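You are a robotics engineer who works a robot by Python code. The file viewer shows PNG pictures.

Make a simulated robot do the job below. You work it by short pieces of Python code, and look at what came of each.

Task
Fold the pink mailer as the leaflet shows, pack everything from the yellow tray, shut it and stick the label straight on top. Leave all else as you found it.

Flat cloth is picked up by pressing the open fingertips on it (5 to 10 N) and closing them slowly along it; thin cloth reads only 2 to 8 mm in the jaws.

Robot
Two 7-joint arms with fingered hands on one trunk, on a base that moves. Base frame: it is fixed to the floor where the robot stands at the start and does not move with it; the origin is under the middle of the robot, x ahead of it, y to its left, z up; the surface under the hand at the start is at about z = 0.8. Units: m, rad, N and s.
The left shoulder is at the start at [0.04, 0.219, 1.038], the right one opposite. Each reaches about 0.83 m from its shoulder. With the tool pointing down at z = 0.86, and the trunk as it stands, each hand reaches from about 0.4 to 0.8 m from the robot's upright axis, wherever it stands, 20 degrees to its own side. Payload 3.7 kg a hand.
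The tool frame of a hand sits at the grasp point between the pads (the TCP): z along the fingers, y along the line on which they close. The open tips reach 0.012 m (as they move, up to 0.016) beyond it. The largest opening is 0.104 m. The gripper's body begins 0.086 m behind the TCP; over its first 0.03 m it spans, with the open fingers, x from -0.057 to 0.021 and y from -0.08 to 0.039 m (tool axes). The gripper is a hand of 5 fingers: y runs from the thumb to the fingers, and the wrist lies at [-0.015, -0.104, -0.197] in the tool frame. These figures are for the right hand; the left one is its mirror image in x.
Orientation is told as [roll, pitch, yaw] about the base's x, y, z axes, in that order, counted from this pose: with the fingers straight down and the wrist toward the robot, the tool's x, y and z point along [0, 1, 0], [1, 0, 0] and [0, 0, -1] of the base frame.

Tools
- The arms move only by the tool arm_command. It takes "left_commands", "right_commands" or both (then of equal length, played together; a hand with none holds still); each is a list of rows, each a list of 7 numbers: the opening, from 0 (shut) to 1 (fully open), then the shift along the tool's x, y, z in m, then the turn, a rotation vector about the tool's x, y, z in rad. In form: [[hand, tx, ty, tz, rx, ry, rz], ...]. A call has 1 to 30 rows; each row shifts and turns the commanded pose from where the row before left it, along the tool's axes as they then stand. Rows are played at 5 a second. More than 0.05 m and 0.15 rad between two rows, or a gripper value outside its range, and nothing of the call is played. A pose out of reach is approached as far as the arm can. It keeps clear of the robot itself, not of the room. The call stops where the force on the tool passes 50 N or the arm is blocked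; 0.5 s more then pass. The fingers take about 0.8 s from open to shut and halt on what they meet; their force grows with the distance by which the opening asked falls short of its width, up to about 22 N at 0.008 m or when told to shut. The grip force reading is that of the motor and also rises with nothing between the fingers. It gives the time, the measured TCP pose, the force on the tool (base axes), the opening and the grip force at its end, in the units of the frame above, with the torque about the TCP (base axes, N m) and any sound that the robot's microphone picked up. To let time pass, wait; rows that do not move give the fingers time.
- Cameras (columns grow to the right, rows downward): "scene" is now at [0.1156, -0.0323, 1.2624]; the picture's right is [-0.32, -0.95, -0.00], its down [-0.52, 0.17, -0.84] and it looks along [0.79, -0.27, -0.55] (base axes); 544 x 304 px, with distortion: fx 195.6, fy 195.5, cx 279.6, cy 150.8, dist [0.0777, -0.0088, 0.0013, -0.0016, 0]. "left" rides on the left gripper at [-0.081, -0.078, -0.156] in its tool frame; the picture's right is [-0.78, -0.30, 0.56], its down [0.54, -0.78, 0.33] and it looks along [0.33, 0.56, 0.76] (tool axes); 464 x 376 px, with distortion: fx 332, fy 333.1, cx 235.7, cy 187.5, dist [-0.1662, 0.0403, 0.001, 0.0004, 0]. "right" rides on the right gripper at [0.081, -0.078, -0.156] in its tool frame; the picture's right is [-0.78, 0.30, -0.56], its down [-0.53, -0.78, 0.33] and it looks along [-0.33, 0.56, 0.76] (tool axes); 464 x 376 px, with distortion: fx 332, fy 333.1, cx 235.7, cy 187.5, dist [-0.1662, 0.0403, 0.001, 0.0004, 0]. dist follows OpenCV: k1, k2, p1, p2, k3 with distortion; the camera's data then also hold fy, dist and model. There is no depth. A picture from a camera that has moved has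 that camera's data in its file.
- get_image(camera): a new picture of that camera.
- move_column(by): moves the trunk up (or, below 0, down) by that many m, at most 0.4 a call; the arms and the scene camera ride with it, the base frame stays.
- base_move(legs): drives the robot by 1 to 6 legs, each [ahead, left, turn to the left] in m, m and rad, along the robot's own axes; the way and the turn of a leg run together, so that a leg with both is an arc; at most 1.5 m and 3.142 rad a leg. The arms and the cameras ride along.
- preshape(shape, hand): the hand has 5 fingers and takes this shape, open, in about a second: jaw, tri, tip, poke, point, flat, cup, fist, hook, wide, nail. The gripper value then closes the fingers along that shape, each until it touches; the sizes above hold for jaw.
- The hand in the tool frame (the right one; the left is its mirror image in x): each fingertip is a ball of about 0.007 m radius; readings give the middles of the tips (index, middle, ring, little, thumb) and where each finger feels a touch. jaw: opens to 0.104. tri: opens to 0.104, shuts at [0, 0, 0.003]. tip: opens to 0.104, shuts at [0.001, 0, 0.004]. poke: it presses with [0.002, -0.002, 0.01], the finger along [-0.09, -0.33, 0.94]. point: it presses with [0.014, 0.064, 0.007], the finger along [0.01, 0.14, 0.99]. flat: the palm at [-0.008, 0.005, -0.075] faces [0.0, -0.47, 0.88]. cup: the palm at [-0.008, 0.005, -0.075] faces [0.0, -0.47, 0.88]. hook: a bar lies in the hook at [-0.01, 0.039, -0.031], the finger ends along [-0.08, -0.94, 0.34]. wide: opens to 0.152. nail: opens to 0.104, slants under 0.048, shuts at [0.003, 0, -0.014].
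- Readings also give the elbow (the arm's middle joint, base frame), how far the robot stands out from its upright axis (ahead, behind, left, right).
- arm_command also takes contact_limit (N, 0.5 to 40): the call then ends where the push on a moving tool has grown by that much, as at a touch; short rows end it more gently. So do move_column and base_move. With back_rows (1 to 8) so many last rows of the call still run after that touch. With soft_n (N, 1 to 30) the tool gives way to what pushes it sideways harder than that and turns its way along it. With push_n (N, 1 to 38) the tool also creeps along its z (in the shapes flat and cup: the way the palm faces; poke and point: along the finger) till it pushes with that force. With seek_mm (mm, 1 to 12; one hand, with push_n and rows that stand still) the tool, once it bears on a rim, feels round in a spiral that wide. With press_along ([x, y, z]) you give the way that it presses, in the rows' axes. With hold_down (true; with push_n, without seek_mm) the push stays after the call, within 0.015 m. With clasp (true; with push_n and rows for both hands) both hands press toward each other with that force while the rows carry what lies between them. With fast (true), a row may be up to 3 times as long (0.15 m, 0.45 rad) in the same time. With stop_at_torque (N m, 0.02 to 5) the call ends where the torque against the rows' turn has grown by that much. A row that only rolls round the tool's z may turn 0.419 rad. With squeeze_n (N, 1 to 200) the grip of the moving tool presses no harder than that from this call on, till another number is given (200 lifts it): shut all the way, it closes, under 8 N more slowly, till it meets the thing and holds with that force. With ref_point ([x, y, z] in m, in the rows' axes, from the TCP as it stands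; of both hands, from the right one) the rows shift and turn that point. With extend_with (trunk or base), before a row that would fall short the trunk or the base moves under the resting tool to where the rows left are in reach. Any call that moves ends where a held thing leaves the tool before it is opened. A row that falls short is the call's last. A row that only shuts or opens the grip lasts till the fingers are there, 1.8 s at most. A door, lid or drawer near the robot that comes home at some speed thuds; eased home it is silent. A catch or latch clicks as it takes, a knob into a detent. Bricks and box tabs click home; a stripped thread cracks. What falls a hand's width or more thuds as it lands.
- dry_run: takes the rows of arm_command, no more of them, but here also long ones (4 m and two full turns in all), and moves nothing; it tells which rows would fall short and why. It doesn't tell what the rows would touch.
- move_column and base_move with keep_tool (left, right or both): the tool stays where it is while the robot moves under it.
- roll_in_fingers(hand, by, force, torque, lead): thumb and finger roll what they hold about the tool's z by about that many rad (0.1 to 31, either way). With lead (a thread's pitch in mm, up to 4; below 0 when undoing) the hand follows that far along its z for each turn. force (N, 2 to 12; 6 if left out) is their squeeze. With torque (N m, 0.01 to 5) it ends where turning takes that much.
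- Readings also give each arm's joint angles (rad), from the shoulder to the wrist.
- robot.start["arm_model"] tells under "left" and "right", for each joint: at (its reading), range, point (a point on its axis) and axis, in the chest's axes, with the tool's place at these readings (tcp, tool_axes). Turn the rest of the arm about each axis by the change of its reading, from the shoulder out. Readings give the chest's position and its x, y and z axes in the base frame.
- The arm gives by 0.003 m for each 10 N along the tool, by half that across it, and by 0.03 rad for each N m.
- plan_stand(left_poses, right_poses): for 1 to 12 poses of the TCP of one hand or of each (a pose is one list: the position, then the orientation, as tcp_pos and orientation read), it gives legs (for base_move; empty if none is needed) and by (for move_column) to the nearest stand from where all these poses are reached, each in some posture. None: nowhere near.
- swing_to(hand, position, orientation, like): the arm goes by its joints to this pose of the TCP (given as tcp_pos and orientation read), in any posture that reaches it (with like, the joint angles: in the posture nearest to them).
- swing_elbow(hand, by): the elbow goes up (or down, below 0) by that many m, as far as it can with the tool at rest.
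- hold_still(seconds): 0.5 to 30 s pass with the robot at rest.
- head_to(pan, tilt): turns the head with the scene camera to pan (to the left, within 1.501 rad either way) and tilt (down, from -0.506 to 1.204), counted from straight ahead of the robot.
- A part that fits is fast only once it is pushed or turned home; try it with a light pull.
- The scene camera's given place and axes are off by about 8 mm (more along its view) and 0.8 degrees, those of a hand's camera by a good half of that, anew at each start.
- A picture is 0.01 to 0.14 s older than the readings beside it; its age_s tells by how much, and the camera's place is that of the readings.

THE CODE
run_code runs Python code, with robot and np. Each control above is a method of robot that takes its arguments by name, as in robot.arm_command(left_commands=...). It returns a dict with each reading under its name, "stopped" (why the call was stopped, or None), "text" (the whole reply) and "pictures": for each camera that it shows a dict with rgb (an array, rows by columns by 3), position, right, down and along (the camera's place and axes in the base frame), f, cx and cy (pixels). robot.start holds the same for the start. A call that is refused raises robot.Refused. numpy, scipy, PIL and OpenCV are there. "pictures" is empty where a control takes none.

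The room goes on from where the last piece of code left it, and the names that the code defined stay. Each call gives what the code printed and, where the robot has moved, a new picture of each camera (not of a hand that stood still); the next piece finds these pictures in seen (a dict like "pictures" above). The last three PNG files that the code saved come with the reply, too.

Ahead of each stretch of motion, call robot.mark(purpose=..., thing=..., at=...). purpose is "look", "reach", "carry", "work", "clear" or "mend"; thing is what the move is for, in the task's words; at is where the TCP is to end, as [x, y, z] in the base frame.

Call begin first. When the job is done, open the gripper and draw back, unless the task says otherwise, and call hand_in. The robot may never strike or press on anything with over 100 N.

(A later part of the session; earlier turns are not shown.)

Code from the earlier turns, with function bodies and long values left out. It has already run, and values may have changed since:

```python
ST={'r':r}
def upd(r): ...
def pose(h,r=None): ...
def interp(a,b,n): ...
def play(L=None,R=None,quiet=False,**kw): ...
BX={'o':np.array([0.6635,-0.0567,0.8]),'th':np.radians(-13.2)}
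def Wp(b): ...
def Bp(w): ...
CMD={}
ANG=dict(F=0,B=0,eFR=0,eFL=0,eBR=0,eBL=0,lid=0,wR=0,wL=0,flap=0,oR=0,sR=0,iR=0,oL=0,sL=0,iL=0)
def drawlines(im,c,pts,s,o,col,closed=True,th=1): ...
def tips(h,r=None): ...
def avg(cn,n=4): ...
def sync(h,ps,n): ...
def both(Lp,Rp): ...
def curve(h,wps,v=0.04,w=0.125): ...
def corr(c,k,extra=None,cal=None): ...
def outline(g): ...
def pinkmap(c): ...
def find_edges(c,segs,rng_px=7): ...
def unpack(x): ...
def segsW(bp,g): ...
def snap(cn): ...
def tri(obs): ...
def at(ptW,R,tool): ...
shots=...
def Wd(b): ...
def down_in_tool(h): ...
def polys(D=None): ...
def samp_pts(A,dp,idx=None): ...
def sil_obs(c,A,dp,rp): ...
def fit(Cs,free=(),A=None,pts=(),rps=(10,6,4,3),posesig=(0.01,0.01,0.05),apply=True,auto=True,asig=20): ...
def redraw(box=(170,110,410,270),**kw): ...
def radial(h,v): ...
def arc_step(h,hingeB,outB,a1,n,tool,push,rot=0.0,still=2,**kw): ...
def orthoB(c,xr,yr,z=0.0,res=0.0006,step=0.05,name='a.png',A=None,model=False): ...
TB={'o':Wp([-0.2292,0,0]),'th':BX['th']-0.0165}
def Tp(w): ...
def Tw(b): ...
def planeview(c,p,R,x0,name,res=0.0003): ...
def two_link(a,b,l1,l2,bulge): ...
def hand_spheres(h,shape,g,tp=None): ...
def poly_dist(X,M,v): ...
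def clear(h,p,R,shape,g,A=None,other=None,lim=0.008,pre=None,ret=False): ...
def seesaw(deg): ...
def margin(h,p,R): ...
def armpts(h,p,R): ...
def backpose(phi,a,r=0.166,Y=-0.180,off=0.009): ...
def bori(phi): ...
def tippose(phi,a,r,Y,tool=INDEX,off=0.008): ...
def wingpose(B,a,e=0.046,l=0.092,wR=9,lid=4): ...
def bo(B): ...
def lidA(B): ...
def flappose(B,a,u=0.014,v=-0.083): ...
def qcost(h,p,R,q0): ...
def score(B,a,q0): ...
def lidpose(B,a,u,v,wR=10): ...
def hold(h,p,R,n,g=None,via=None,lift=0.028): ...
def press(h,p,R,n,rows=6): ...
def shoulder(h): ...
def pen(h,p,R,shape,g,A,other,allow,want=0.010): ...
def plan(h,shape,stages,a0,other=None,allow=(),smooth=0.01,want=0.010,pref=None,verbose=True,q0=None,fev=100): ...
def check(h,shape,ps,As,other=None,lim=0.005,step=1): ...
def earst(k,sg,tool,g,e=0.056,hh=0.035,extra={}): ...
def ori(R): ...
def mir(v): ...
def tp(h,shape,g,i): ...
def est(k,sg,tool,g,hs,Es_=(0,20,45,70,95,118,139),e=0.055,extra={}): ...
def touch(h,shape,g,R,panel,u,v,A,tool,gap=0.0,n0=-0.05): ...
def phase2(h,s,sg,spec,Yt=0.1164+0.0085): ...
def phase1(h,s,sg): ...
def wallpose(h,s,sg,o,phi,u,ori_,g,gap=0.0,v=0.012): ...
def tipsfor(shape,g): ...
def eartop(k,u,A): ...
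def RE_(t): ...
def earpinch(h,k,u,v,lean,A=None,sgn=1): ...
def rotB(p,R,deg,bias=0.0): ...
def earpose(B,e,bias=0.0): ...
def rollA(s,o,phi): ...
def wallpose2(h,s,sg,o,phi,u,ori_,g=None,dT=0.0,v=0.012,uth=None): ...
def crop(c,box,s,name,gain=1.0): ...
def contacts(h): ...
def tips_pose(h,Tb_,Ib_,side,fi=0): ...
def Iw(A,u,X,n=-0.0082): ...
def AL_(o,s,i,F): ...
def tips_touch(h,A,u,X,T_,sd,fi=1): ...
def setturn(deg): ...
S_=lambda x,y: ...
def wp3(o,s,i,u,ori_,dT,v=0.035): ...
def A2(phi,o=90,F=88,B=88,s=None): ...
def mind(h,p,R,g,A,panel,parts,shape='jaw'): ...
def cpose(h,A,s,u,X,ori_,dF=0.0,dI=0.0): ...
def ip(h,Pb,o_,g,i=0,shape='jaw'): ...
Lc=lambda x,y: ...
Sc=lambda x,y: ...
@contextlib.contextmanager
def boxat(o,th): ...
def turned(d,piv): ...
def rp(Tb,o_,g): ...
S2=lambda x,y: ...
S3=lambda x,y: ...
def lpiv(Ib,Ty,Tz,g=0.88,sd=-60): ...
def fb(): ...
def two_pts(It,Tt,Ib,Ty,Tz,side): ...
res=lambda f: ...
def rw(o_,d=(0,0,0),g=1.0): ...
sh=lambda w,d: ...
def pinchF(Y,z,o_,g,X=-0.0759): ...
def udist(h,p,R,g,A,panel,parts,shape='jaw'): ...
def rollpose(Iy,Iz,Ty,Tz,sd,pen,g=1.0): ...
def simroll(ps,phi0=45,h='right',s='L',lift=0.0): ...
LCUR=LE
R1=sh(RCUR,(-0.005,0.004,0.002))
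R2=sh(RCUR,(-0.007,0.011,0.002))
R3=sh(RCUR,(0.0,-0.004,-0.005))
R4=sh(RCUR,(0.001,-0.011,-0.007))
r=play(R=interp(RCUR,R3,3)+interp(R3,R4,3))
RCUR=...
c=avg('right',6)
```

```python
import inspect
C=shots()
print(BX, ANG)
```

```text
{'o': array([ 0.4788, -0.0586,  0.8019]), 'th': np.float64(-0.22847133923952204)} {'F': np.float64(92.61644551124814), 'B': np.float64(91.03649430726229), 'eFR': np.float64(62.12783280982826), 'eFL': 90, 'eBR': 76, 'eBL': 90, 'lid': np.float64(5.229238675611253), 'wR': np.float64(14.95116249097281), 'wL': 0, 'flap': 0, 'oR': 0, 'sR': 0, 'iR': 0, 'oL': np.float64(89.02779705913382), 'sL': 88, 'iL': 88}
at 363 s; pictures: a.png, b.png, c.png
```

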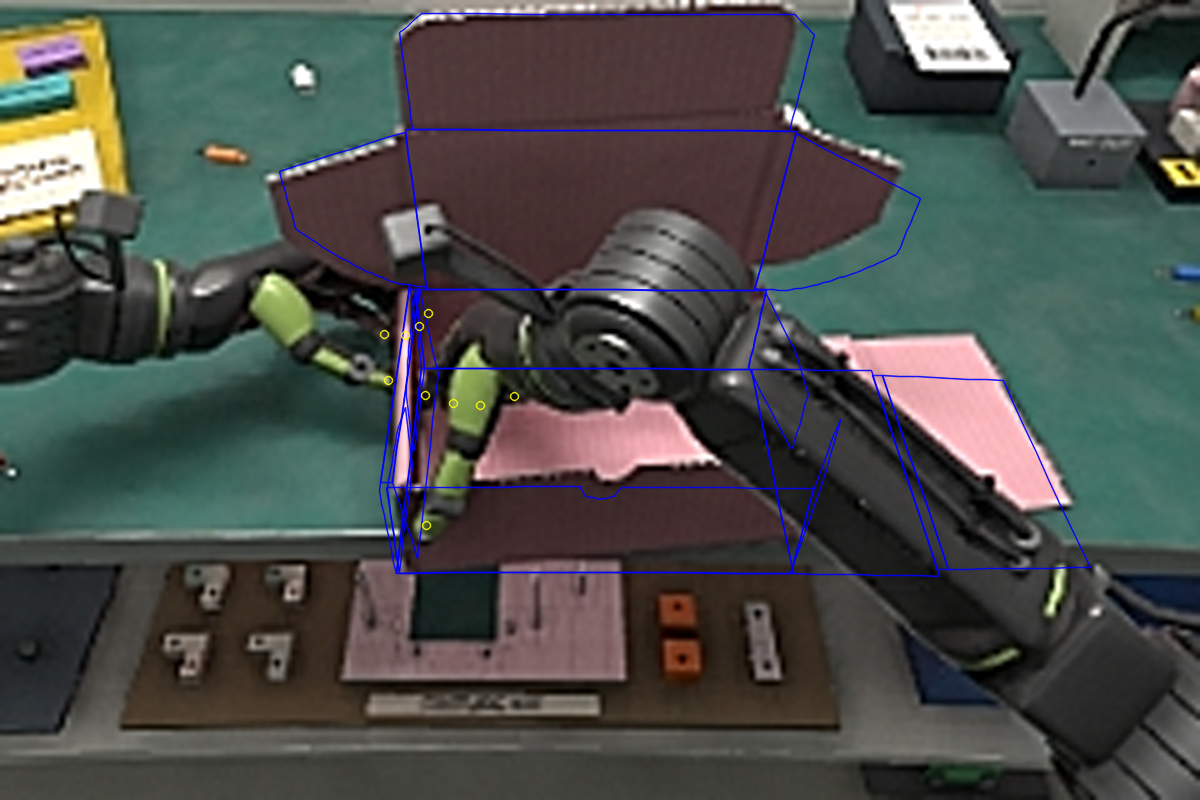

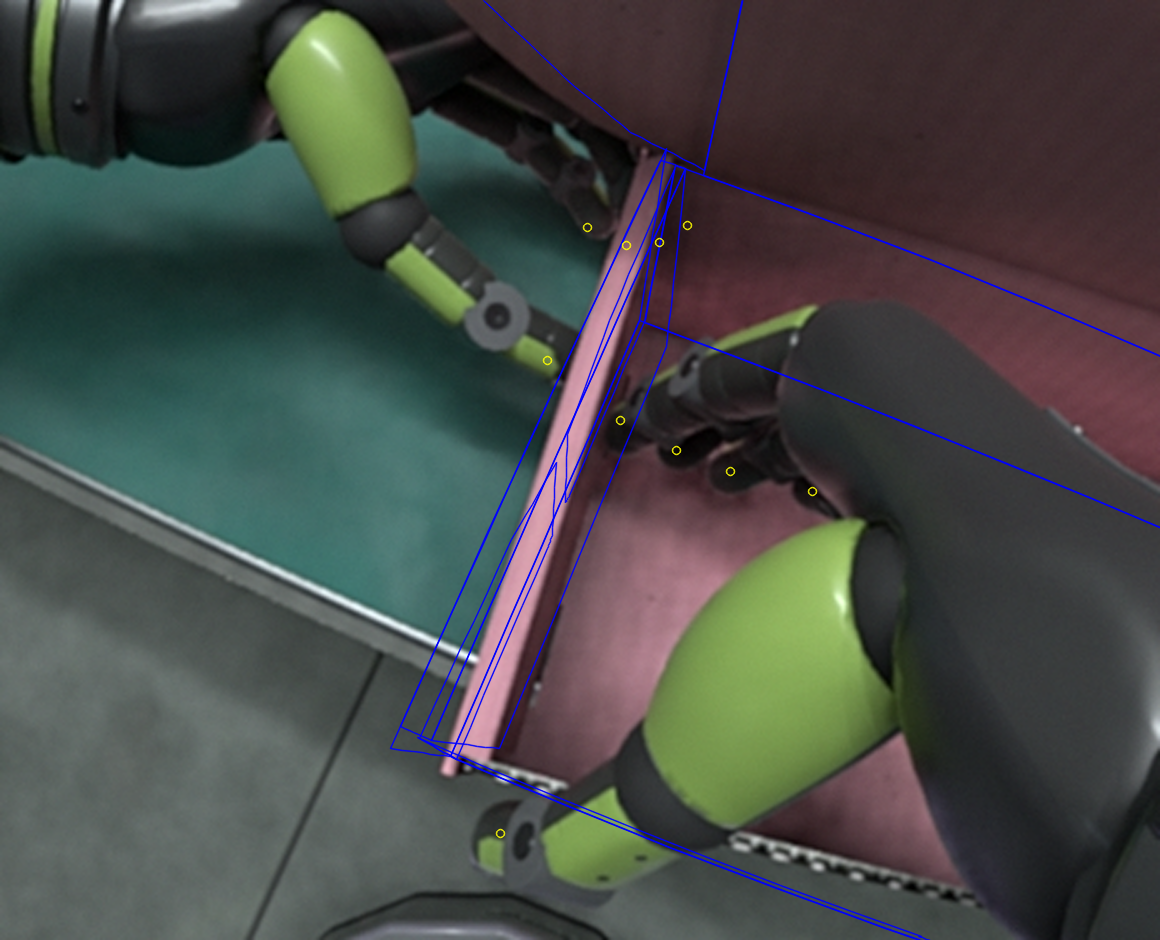

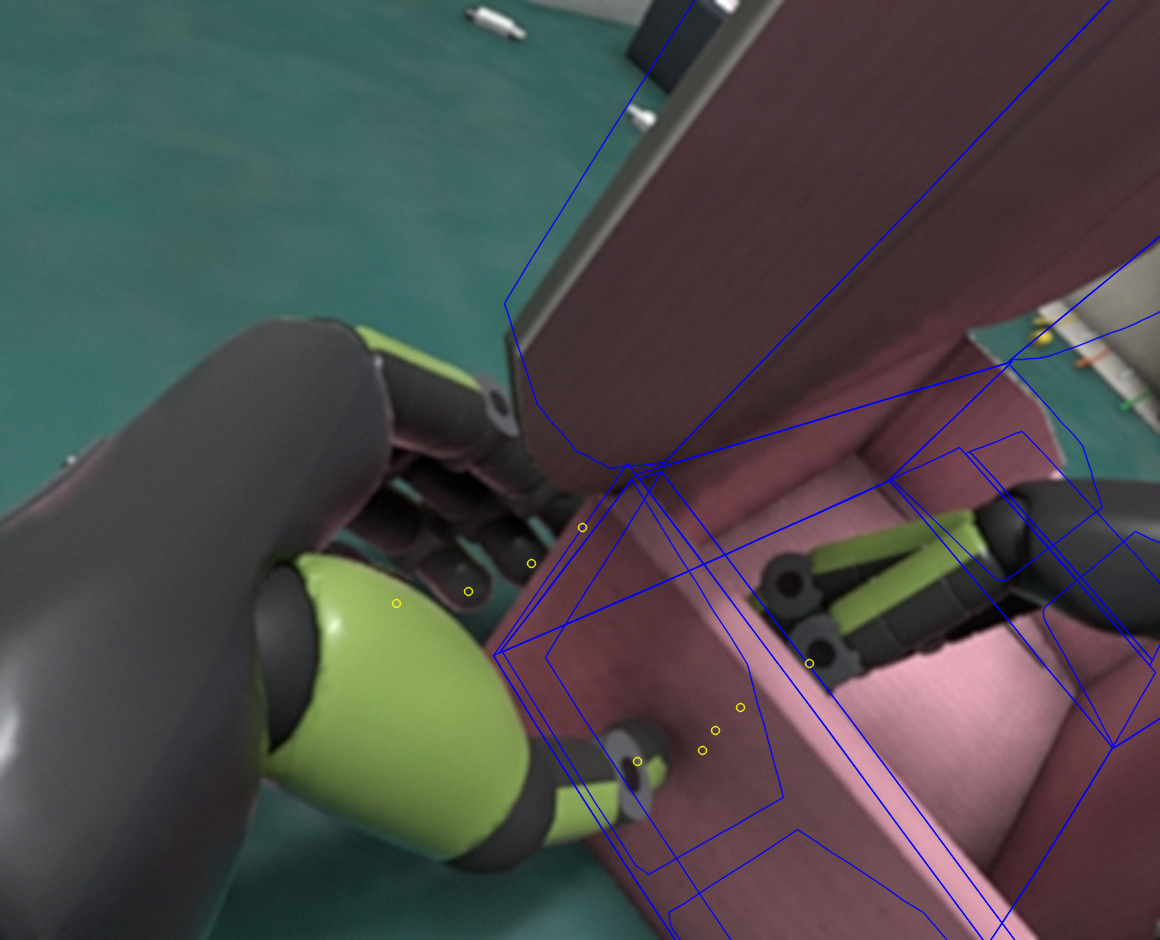

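```python
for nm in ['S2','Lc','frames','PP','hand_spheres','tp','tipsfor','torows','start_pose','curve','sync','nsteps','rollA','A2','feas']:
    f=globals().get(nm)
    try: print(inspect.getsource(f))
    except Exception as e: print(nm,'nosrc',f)
redraw(box=(170,100,410,260),model=False)
```

```text
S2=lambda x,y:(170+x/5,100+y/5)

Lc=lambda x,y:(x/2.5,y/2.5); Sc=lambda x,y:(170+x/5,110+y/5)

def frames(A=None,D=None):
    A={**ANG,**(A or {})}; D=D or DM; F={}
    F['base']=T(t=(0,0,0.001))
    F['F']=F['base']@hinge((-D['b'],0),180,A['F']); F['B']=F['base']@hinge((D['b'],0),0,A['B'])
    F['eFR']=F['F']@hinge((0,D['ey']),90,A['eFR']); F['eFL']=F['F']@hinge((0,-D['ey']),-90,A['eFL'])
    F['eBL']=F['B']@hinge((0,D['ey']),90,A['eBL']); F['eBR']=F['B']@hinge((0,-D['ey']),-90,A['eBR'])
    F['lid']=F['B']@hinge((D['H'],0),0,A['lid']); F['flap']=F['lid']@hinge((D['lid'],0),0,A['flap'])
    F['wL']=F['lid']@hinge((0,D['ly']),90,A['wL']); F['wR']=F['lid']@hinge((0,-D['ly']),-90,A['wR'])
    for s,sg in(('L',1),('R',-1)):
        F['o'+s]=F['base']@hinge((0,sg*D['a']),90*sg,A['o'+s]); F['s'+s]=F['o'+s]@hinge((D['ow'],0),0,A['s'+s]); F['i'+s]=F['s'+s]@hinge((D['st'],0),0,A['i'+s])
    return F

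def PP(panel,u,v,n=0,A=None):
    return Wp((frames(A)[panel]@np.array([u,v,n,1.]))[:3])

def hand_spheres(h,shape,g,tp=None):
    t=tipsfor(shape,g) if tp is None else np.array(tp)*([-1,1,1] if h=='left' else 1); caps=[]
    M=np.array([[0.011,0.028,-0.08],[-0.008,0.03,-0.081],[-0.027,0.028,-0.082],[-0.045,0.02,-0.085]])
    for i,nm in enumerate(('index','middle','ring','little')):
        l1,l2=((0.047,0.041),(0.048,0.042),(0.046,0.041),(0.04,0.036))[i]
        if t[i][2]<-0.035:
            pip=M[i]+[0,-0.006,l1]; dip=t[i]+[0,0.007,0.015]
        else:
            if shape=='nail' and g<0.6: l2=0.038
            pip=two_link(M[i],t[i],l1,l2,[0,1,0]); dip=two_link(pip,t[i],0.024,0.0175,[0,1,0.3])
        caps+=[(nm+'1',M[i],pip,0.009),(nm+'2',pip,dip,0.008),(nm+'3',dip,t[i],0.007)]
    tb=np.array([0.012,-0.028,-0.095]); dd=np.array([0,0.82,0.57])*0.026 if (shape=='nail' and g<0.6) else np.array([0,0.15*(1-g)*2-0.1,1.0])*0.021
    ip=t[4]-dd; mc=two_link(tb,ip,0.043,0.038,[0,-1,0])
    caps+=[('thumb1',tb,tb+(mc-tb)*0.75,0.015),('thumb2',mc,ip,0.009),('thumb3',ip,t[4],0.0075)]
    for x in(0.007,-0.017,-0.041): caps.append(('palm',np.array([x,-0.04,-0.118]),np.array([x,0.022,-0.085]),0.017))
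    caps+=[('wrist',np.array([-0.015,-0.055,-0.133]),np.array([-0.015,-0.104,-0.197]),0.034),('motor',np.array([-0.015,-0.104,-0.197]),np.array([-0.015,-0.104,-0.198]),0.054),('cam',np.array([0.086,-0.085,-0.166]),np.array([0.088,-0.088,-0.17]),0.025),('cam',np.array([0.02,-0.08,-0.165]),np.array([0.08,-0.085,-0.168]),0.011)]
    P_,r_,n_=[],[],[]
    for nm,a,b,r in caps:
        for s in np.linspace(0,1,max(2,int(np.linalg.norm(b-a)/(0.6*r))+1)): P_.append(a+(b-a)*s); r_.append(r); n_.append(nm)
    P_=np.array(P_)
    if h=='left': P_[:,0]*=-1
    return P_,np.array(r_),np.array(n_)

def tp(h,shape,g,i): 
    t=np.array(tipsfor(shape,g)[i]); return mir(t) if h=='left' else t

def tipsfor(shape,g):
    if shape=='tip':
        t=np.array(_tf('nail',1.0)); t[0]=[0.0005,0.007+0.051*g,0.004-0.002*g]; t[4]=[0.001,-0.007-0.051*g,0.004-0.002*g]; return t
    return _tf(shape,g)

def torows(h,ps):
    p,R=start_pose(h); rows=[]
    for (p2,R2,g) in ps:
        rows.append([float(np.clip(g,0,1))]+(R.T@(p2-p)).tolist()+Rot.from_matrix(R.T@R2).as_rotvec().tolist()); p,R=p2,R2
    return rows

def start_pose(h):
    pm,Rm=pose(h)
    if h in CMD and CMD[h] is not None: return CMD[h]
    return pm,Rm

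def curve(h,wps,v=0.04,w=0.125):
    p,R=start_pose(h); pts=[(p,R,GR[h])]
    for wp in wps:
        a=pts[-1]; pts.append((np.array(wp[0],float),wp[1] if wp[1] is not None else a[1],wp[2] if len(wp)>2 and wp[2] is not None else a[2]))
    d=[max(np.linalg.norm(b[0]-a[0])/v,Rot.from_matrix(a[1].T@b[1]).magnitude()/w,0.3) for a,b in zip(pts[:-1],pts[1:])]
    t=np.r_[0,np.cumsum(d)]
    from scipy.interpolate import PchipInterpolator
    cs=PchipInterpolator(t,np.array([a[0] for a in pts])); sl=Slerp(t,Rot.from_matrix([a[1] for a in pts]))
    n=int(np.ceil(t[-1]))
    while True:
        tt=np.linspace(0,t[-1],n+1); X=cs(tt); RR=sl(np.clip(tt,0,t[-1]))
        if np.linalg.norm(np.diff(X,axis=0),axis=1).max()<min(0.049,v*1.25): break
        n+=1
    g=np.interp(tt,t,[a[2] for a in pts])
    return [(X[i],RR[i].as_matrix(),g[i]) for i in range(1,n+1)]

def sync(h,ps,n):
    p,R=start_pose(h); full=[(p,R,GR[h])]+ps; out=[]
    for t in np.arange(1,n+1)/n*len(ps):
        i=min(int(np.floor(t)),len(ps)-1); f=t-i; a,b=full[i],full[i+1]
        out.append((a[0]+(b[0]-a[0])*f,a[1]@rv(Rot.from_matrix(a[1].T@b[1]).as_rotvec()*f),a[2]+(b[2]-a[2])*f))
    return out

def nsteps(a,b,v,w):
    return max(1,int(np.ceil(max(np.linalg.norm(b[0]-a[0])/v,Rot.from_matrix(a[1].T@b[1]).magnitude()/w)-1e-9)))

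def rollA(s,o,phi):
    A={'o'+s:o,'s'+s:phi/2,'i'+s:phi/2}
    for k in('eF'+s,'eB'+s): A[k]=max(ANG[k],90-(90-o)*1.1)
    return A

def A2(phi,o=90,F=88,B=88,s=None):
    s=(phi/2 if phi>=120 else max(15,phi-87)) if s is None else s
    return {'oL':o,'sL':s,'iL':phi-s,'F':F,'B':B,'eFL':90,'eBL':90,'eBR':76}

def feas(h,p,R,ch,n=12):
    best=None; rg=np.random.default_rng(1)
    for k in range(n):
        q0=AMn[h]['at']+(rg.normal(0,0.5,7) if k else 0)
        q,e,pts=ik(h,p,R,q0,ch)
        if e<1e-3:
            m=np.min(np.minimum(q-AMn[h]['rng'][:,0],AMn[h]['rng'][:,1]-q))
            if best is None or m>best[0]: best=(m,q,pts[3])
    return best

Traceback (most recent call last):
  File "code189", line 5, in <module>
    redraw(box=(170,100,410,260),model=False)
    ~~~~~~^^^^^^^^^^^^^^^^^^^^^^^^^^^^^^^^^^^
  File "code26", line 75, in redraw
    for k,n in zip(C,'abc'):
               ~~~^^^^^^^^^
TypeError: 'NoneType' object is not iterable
at 363 s; pictures: none, as the robot has not moved
```

```python
shots(box=(170,100,410,260),model=False)
crop(C['right'],(150,120,300,330),6,'b.png',1.6)
print(ST['r']['text'])
```

```text
t: 359.8
left_tcp_pos: [0.5608, 0.0491, 0.8507]
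left_orientation: [-1.074, 0.001, -0.544]
left_force: [-0.2, 13.9, -2.6]
left_torque: [0.0, -0.07, -0.43]
left_grip_width: 0.0396
left_finger_force: 0.1
left_shape: jaw
left_fingertips: [[-0.0064, 0.0284, 0.0037], [0.0104, 0.028, 0.0041], [0.0283, 0.0288, 0.0001], [0.0424, 0.0301, -0.0116], [-0.0004, -0.0286, 0.0032]]
left_touch: [[-0.0067, 0.0232, 0.0057], -, -, -, [-0.0039, -0.0327, 0.011]]
left_joint angles: [1.279, 0.836, -1.758, 1.433, -0.197, 0.483, 2.656]
left_elbow: [0.3774, 0.4469, 1.055]
right_tcp_pos: [0.4715, 0.0396, 0.8536]
right_orientation: [0.499, 0.247, -0.187]
right_force: [0.7, -11.7, 4.8]
right_torque: [-0.23, -0.15, -0.82]
right_grip_width: 0.0898
right_finger_force: 0.1
right_shape: jaw
right_fingertips: [[0.0091, 0.0534, 0.0039], [-0.0113, 0.0582, 0.0051], [-0.0281, 0.0604, 0.0006], [-0.0429, 0.0559, -0.0185], [0.0012, -0.0561, 0.0014]]
right_touch: [[0.0128, 0.0586, 0.0084], -, -, -, [0.0013, -0.0492, -0.0211]]
right_joint angles: [0.721, 0.208, -0.848, 1.881, 0.6, -1.555, 1.243]
right_elbow: [0.2145, -0.2446, 0.8995]
right joints allow a turn about the tool's z of: [2.094, -3.665]
trunk travel left (down, up): [-0.362, 0.11]
robot x, y, heading: [0.0266, 0.0752, -0.227]
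stands out: [0.598, 0.367, 0.513, 0.337]
chest position: [0.0302, 0.0783, 1.1249]
chest axes: [[0.9738, -0.2272, -0.0019], [0.2272, 0.9738, -0.0015], [0.0022, 0.001, 1.0]]
head pan, tilt: [-0.002, 0.721]
at 366 s; pictures: a.png, c.png, b.png
```

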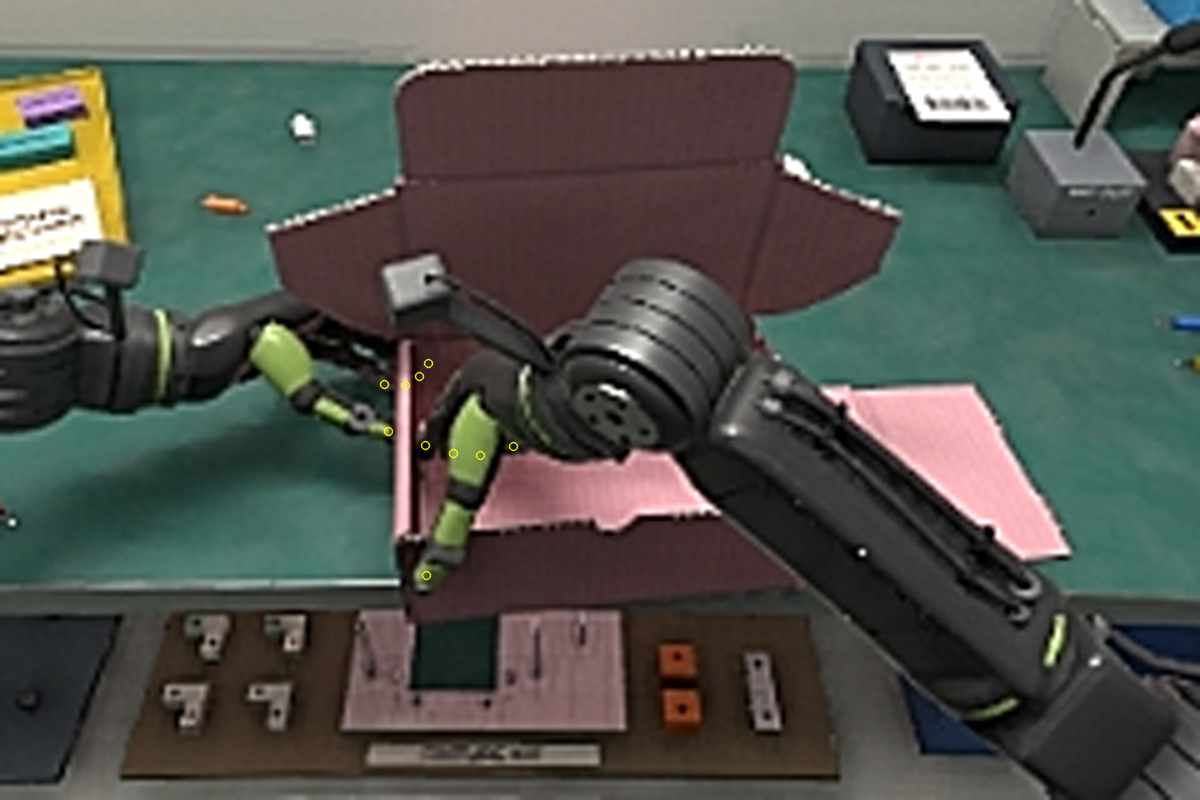

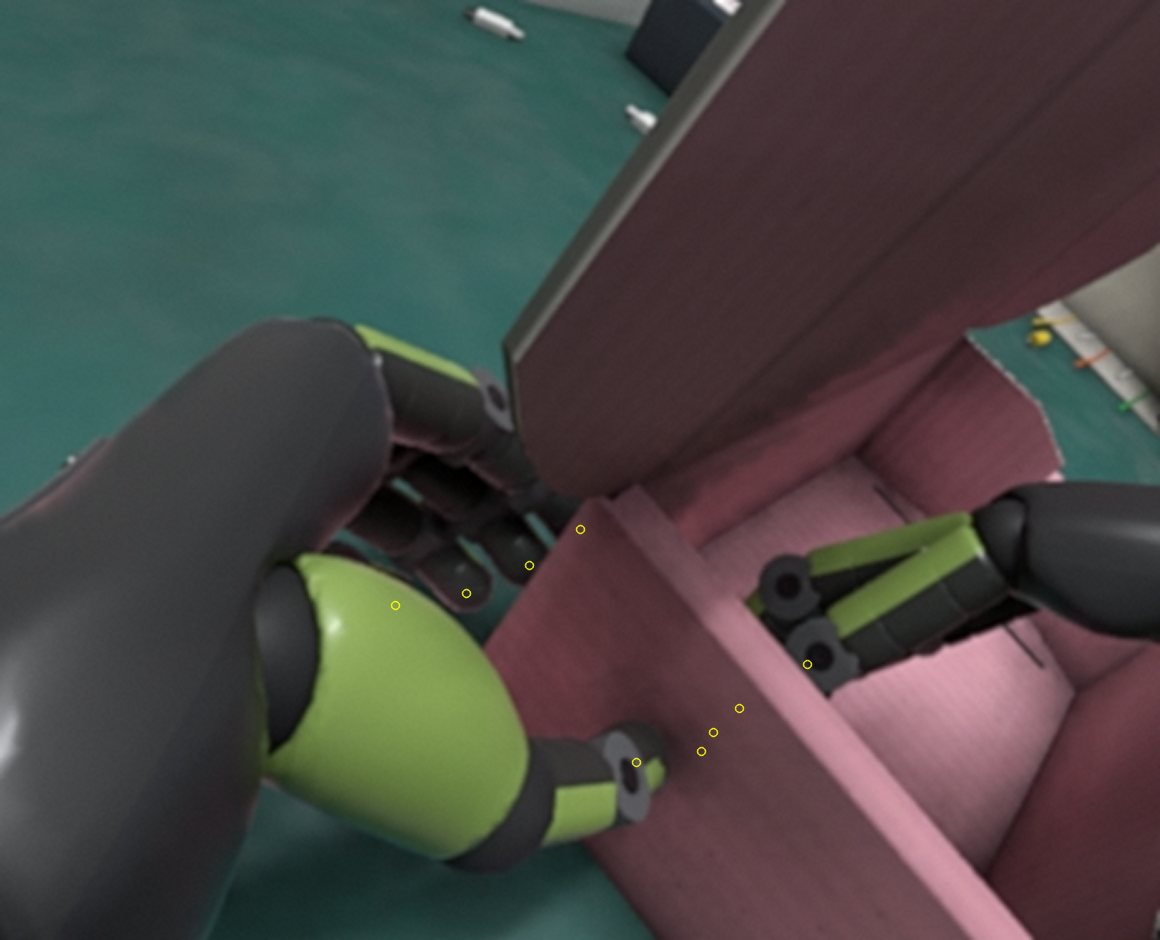

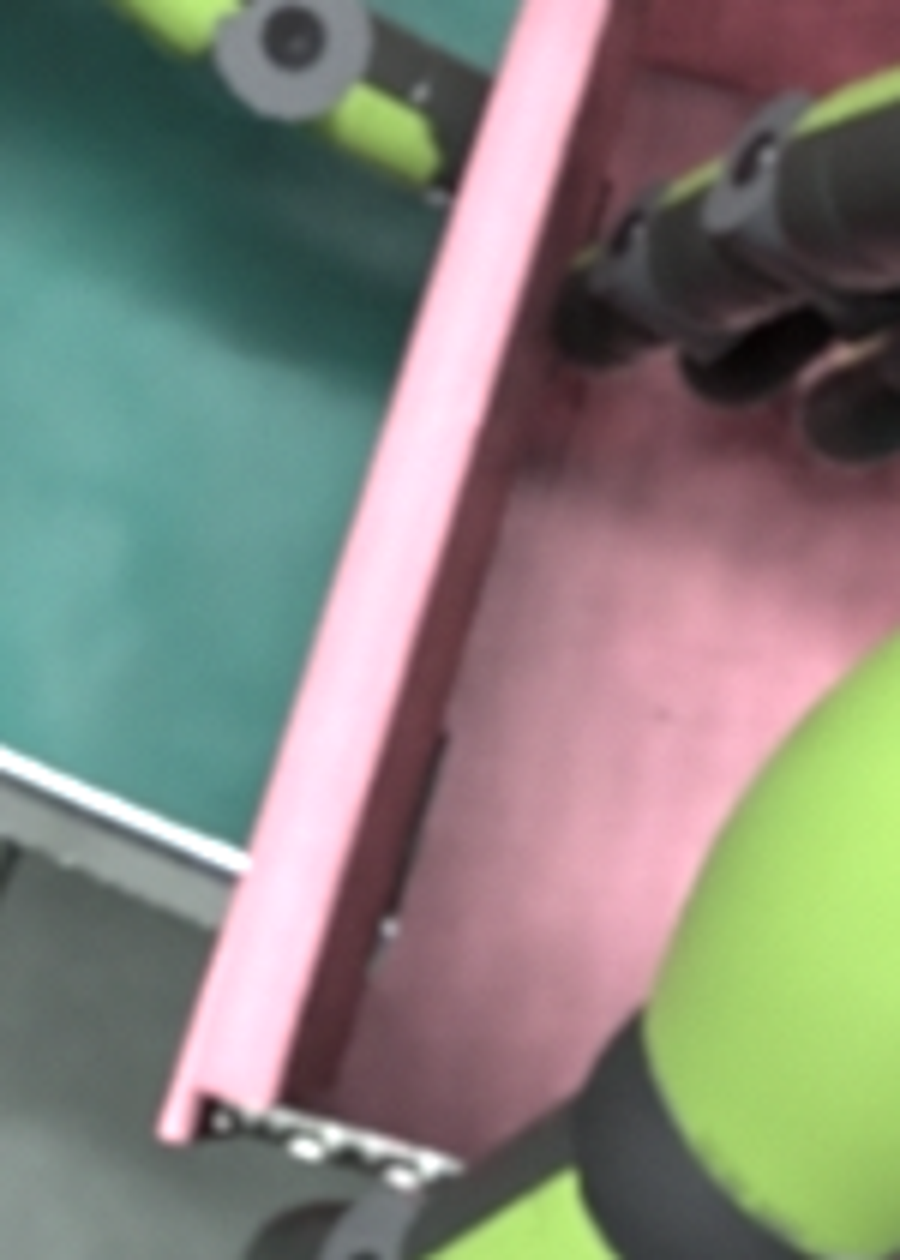

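```python
BXold=(BX['o'].copy(),BX['th'])
pts=[(C['scene'],'iR',(0.082,-0.0685),S2(1070,553)),(C['scene'],'iR',(0.082,0.0685),S2(973,384)),(C['scene'],'F',(0,-0.1145),S2(410,620)),
(C['scene'],'lid',(0.142,0.107),S2(403,182)),(C['scene'],'lid',(0.142,-0.107),S2(783,160)),
(C['left'],'B',(0,-0.1145),Lc(858,453)),(C['left'],'F',(0,0.1145),Lc(1075,690)),(C['left'],'B',(0.0813,-0.1145),Lc(967,335)),(C['left'],'oL',(0.0834,-0.0759),Lc(585,498)),
(C['right'],'oL',(0.0834,0.0759),Lc(448,775)),(C['right'],'oL',(0.0834,-0.0759),Lc(642,150))]
fit(list(C.values()),['B','lid','oL'],pts=pts,auto=False,posesig=(0.02,0.02,0.2))
redraw(box=(170,100,410,260))
print(Tp(BX['o']),np.degrees(BX['th']-TB['th']))
print(Bp(tips('left')).round(4),Bp(tips('right')).round(4)); fb()
print(ori(pose('left')[1]),ori(pose('right')[1]))
```

```text
n [] rms 4.54 shift(box axes) [ 0.0109 -0.0033] turn 5.98 {'B': (np.float64(93.9), np.float64(2.4)), 'lid': (np.float64(2.4), np.float64(3.7)), 'oL': (np.float64(88.2), np.float64(0.6))}
[ 0.0611 -0.041   0.    ] 6.308644230890781
[[0.0809 0.1041 0.0526]
 [0.0836 0.1112 0.0377]
 [0.0892 0.1219 0.0238]
 [0.0973 0.1369 0.017 ]
 [0.0302 0.1303 0.0476]] [[ 0.0226  0.1075  0.0395]
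 [ 0.0235  0.09    0.0279]
 [ 0.0236  0.0731  0.0234]
 [ 0.0202  0.0511  0.0339]
 [-0.0843  0.1061  0.0648]]
FL [-1.9 13.8 -2.6] FR [  2.1 -11.5   4.8]
 cL [[0.0753, 0.1044, 0.0519], None, None, None, [0.0229, 0.1242, 0.047]] 
 cR [[0.0274, 0.1126, 0.0361], None, None, None, [-0.0734, 0.0947, 0.0823]]
[-24.0556  -0.0573 -61.5357] [ -3.601  -14.1521  28.5906]
at 366 s; pictures: a.png, b.png, c.png
```

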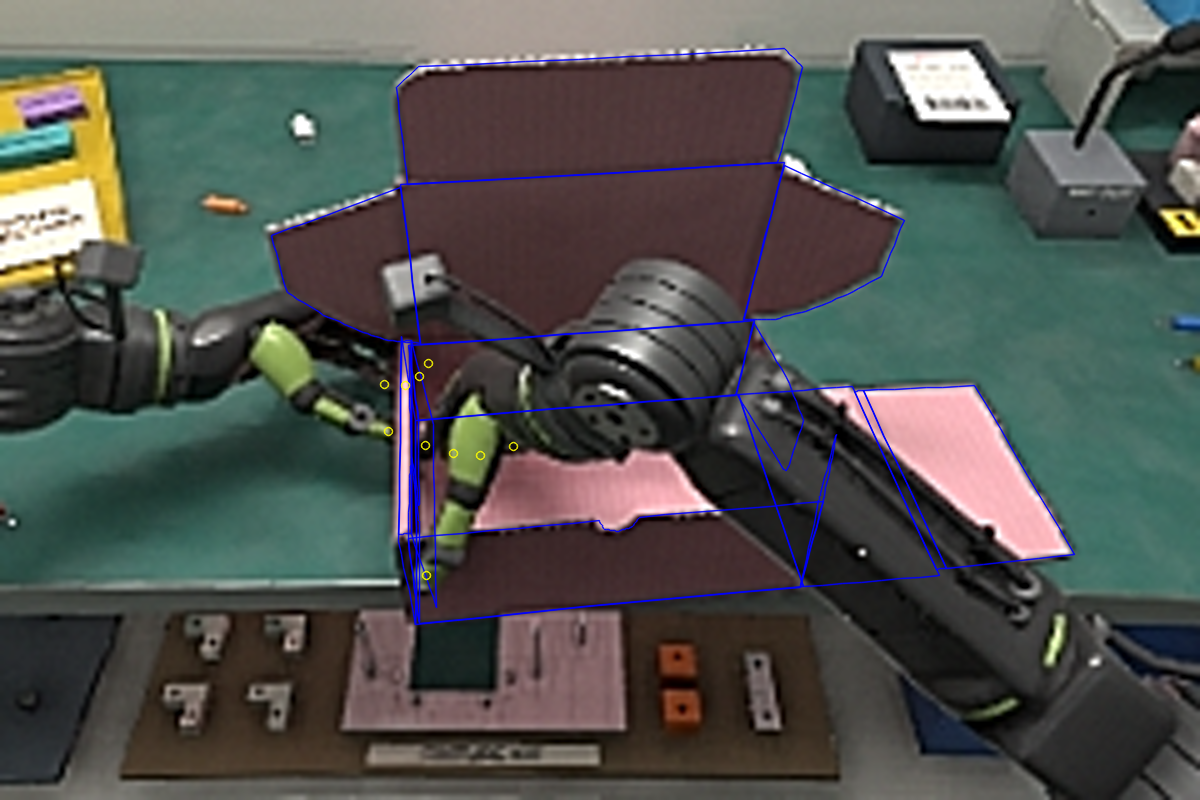

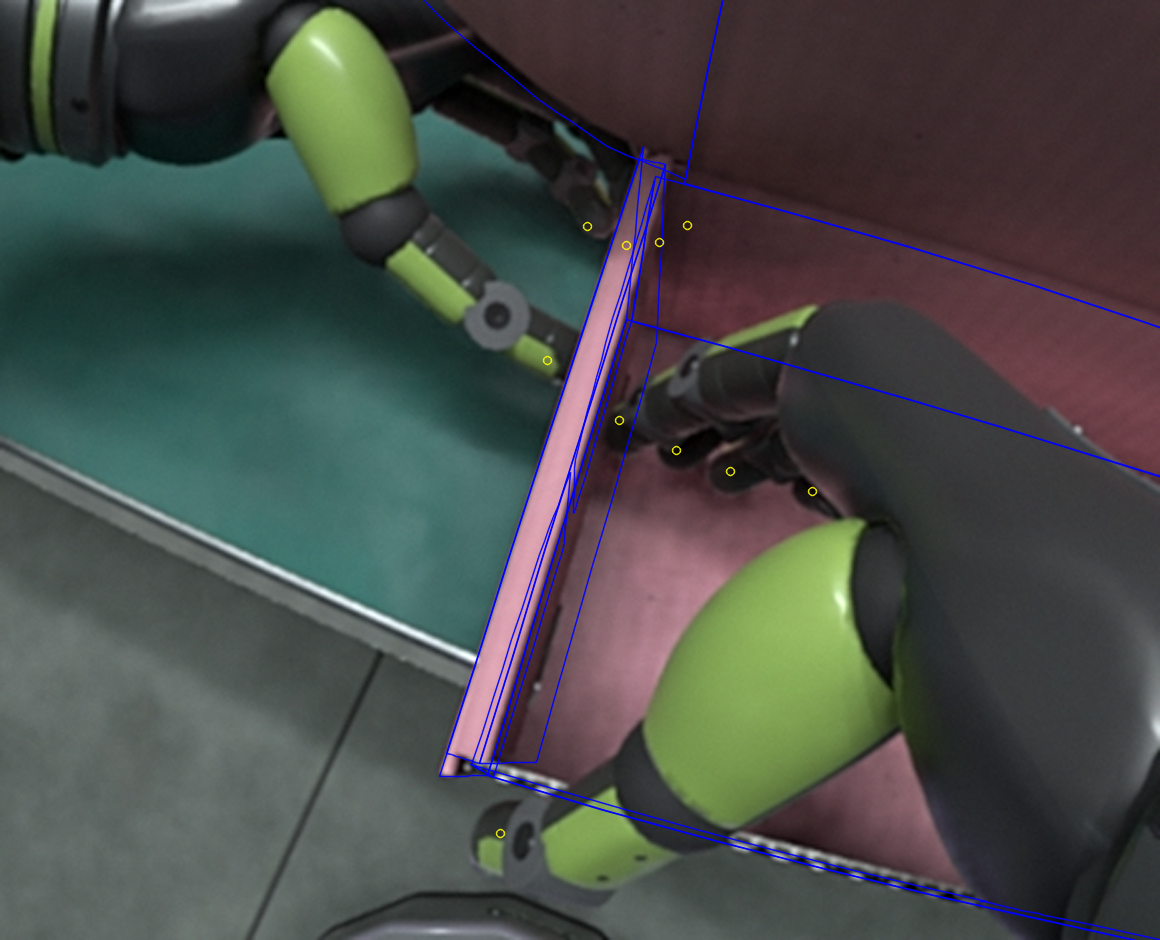

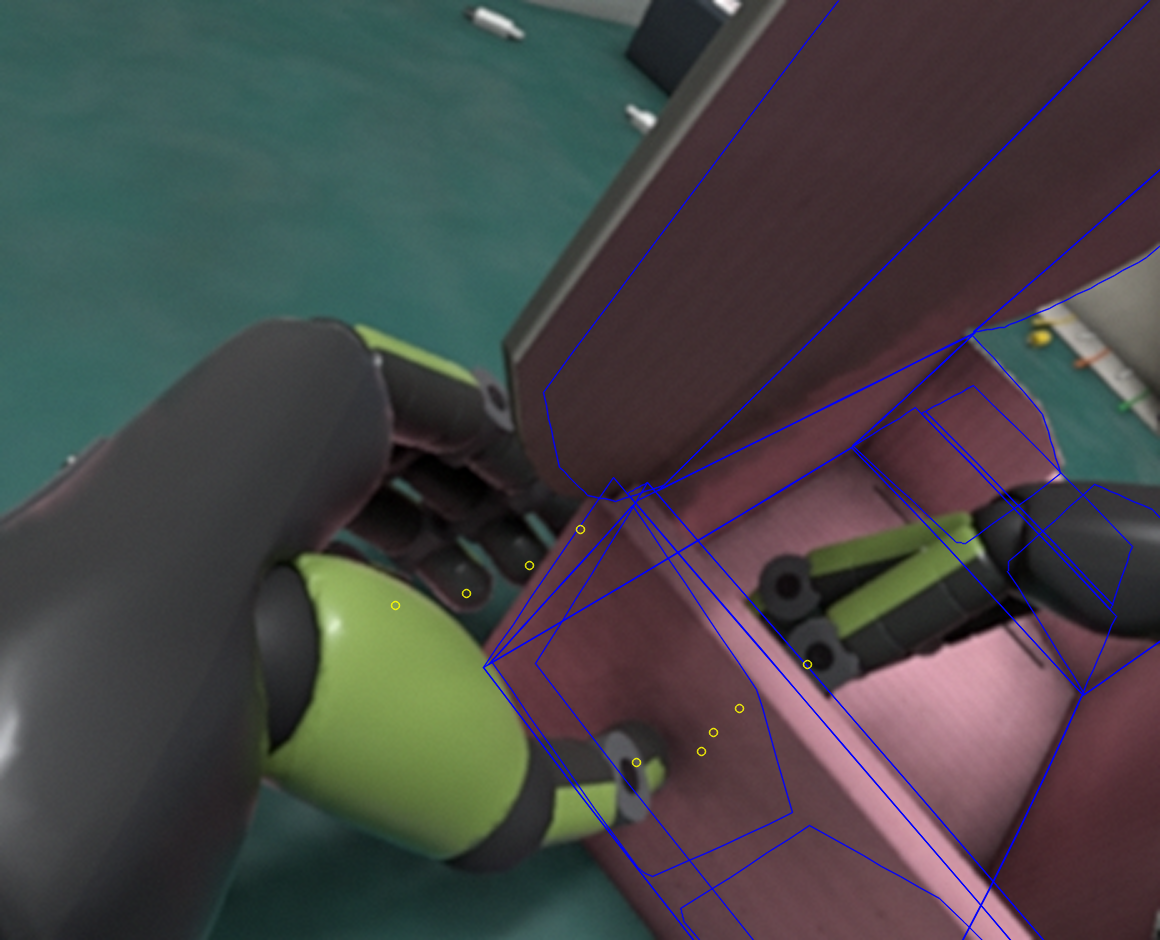

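```python
BX['o']=BX['o']+Wd([0,0.0035,0])
print('cmd-meas R',Bp(RCUR[0])-Bp(pose('right')[0]),ori(RCUR[1]),' L',Bp(LCUR[0])-Bp(pose('left')[0]),ori(LCUR[1]))
print([k for k in ST.keys()])
SND=[]
_upd0=upd
def upd(r):
    known=('t:','left_','right_','trunk travel','robot x','stands out','chest ','head pan','left joints','right joints')
    for l in r['text'].split('\n'):
        if l.strip() and not l.startswith(known) and any(w in l.lower() for w in('click','sound','thud','heard','crack')): SND.append((r.get('t'),l)); print('  SOUND>',l)
    return _upd0(r)
def gapL(): return Bp(tips('left')[4])[1]-Bp(tips('right')[0])[1]
print('gap',gapL())
```

```text
cmd-meas R [-0.0041  0.0075 -0.0037] [ -0.8736 -14.5863  29.    ]  L [-0.0008 -0.0054  0.0025] [-23.2621   0.1723 -62.    ]
['r']
gap 0.022829834703796847
at 366 s; pictures: none, as the robot has not moved
```

```python
robot.mark(purpose='work',thing='pink mailer left inner wall',at=pose('right')[0].tolist())
CMD['left']=LCUR[:2]; CMD['right']=RCUR[:2]
L1=sh(LCUR,[0,0.0033,-0.001]); R1=sh(RCUR,[0.001,-0.0062,0.002])
r=play(L=interp(LCUR,L1,3)+[L1]*2,R=interp(RCUR,R1,3)+[R1]*2)
LCUR,RCUR=L1,R1; fb(); print('gap',gapL()); print(Bp(tips('left')).round(4),Bp(tips('right')).round(4))
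c=avg('right',3); crop(c,(150,120,300,330),5,'b.png',1.6)
```

```text
off right [ 0.0001 -0.0025  0.0007] 0.022
t 367.2 stopped: None
  left [0.5615 0.048  0.8514] [-1.078  0.    -0.536] F [0.4, 4.8, -0.5] T [0.01, -0.02, -0.15] w 0.0405 ff 0.1
  right [0.4687 0.0388 0.8526] [ 0.502  0.252 -0.162] F [-0.2, -2.9, 0.6] T [-0.12, 0.0, -0.31] w 0.0886 ff 0.1
  > left_mean force: [-0.82, 4.87, -0.9]
  > left_touch: [-, -, -, -, [-0.0048, -0.0302, 0.0111]]
  > right_mean force: [0.1, -4.19, 0.81]
  > right_touch: [[0.0101, 0.053, 0.0111], -, -, -, [0.0004, -0.0482, -0.0221]]
  > left joints allow a turn about the tool's z of: [1.222, -0.524]
  > right joints allow a turn about the tool's z of: [2.094, -3.665]
FL [-0.2  4.8 -0.5] FR [ 0.2 -2.9  0.6]
 cL [None, None, None, None, [0.0258, 0.1179, 0.0485]] 
 cR [[0.018, 0.1086, 0.0327], None, None, None, [-0.0748, 0.0876, 0.0816]]
gap 0.022720206717688013
[[0.0818 0.0998 0.0534]
 [0.0845 0.1069 0.0384]
 [0.09   0.1175 0.0245]
 [0.098  0.1326 0.0176]
 [0.0309 0.125  0.0489]] [[ 0.0148  0.1023  0.0372]
 [ 0.021   0.0868  0.0266]
 [ 0.0214  0.0699  0.022 ]
 [ 0.0186  0.0478  0.0325]
 [-0.0862  0.1007  0.0649]]
at 368 s; pictures: scene, b.png
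```

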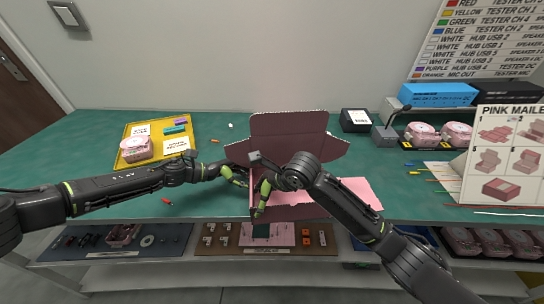

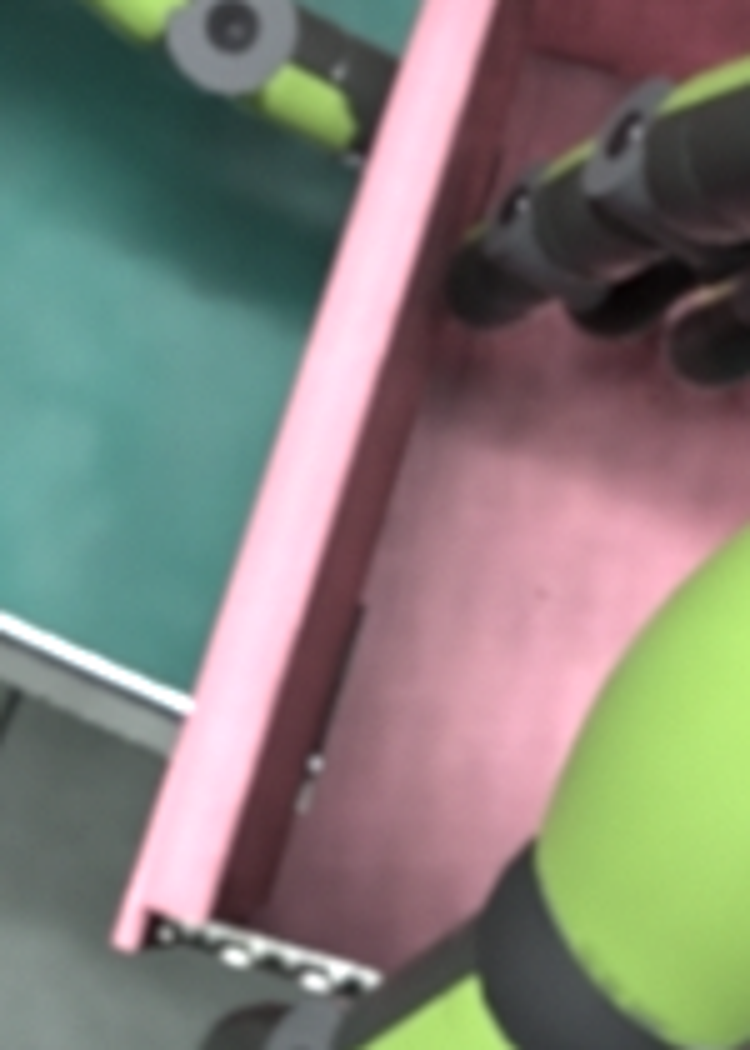

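```python
CMD['left']=LCUR[:2]; CMD['right']=RCUR[:2]
L1=sh(LCUR,[0,0.0025,0]); R1=sh(RCUR,[0.0,-0.003,0.001])
r=play(L=interp(LCUR,L1,2)+[L1]*2,R=interp(RCUR,R1,2)+[R1]*2)
LCUR,RCUR=L1,R1; fb(); print('gap',gapL()); print(Bp(tips('left')).round(4),Bp(tips('right')).round(4))
c=avg('right',3); crop(c,(150,120,300,330),5,'b.png',1.6)
```

```text
off left [ 0.0032 -0.0006 -0.001 ] 0.004
  off right [-0.0014 -0.0024  0.0018] 0.012
t 371.6 stopped: None
  left [0.5633 0.049  0.8512] [-1.08   0.    -0.532] F [-0.1, 1.8, 0.6] T [0.01, 0.01, -0.04] w 0.0411 ff 0.1
  right [0.4668 0.0359 0.8547] [ 0.506  0.254 -0.151] F [-0.2, -0.9, 0.5] T [0.0, 0.03, -0.06] w 0.0933 ff 0.0
  > left_mean force: [0.41, 1.4, -0.33]
  > left_touch: [-, -, -, -, [-0.0025, -0.0312, 0.0103]]
  > right_mean force: [-0.2, -1.4, -0.24]
  > right_touch: [[0.0109, 0.0524, 0.0109], -, -, -, [-0.0001, -0.0475, -0.0216]]
  > left joints allow a turn about the tool's z of: [1.222, -0.524]
  > right joints allow a turn about the tool's z of: [2.094, -3.665]
FL [-0.3  1.8  0.6] FR [-0.1 -0.9  0.5]
 cL [None, None, None, None, [0.0273, 0.1211, 0.0466]] 
 cR [[0.0159, 0.1066, 0.0355], None, None, None, [-0.0757, 0.0837, 0.083]]
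gap 0.026835204560774414
[[0.0836 0.1011 0.0532]
 [0.0862 0.1082 0.0382]
 [0.0917 0.1188 0.0243]
 [0.0996 0.1339 0.0173]
 [0.031  0.1272 0.0474]] [[ 0.0124  0.1003  0.0393]
 [ 0.0195  0.0843  0.0285]
 [ 0.0201  0.0674  0.0239]
 [ 0.0175  0.0453  0.0343]
 [-0.093   0.0953  0.0674]]
at 372 s; pictures: scene, b.png
```

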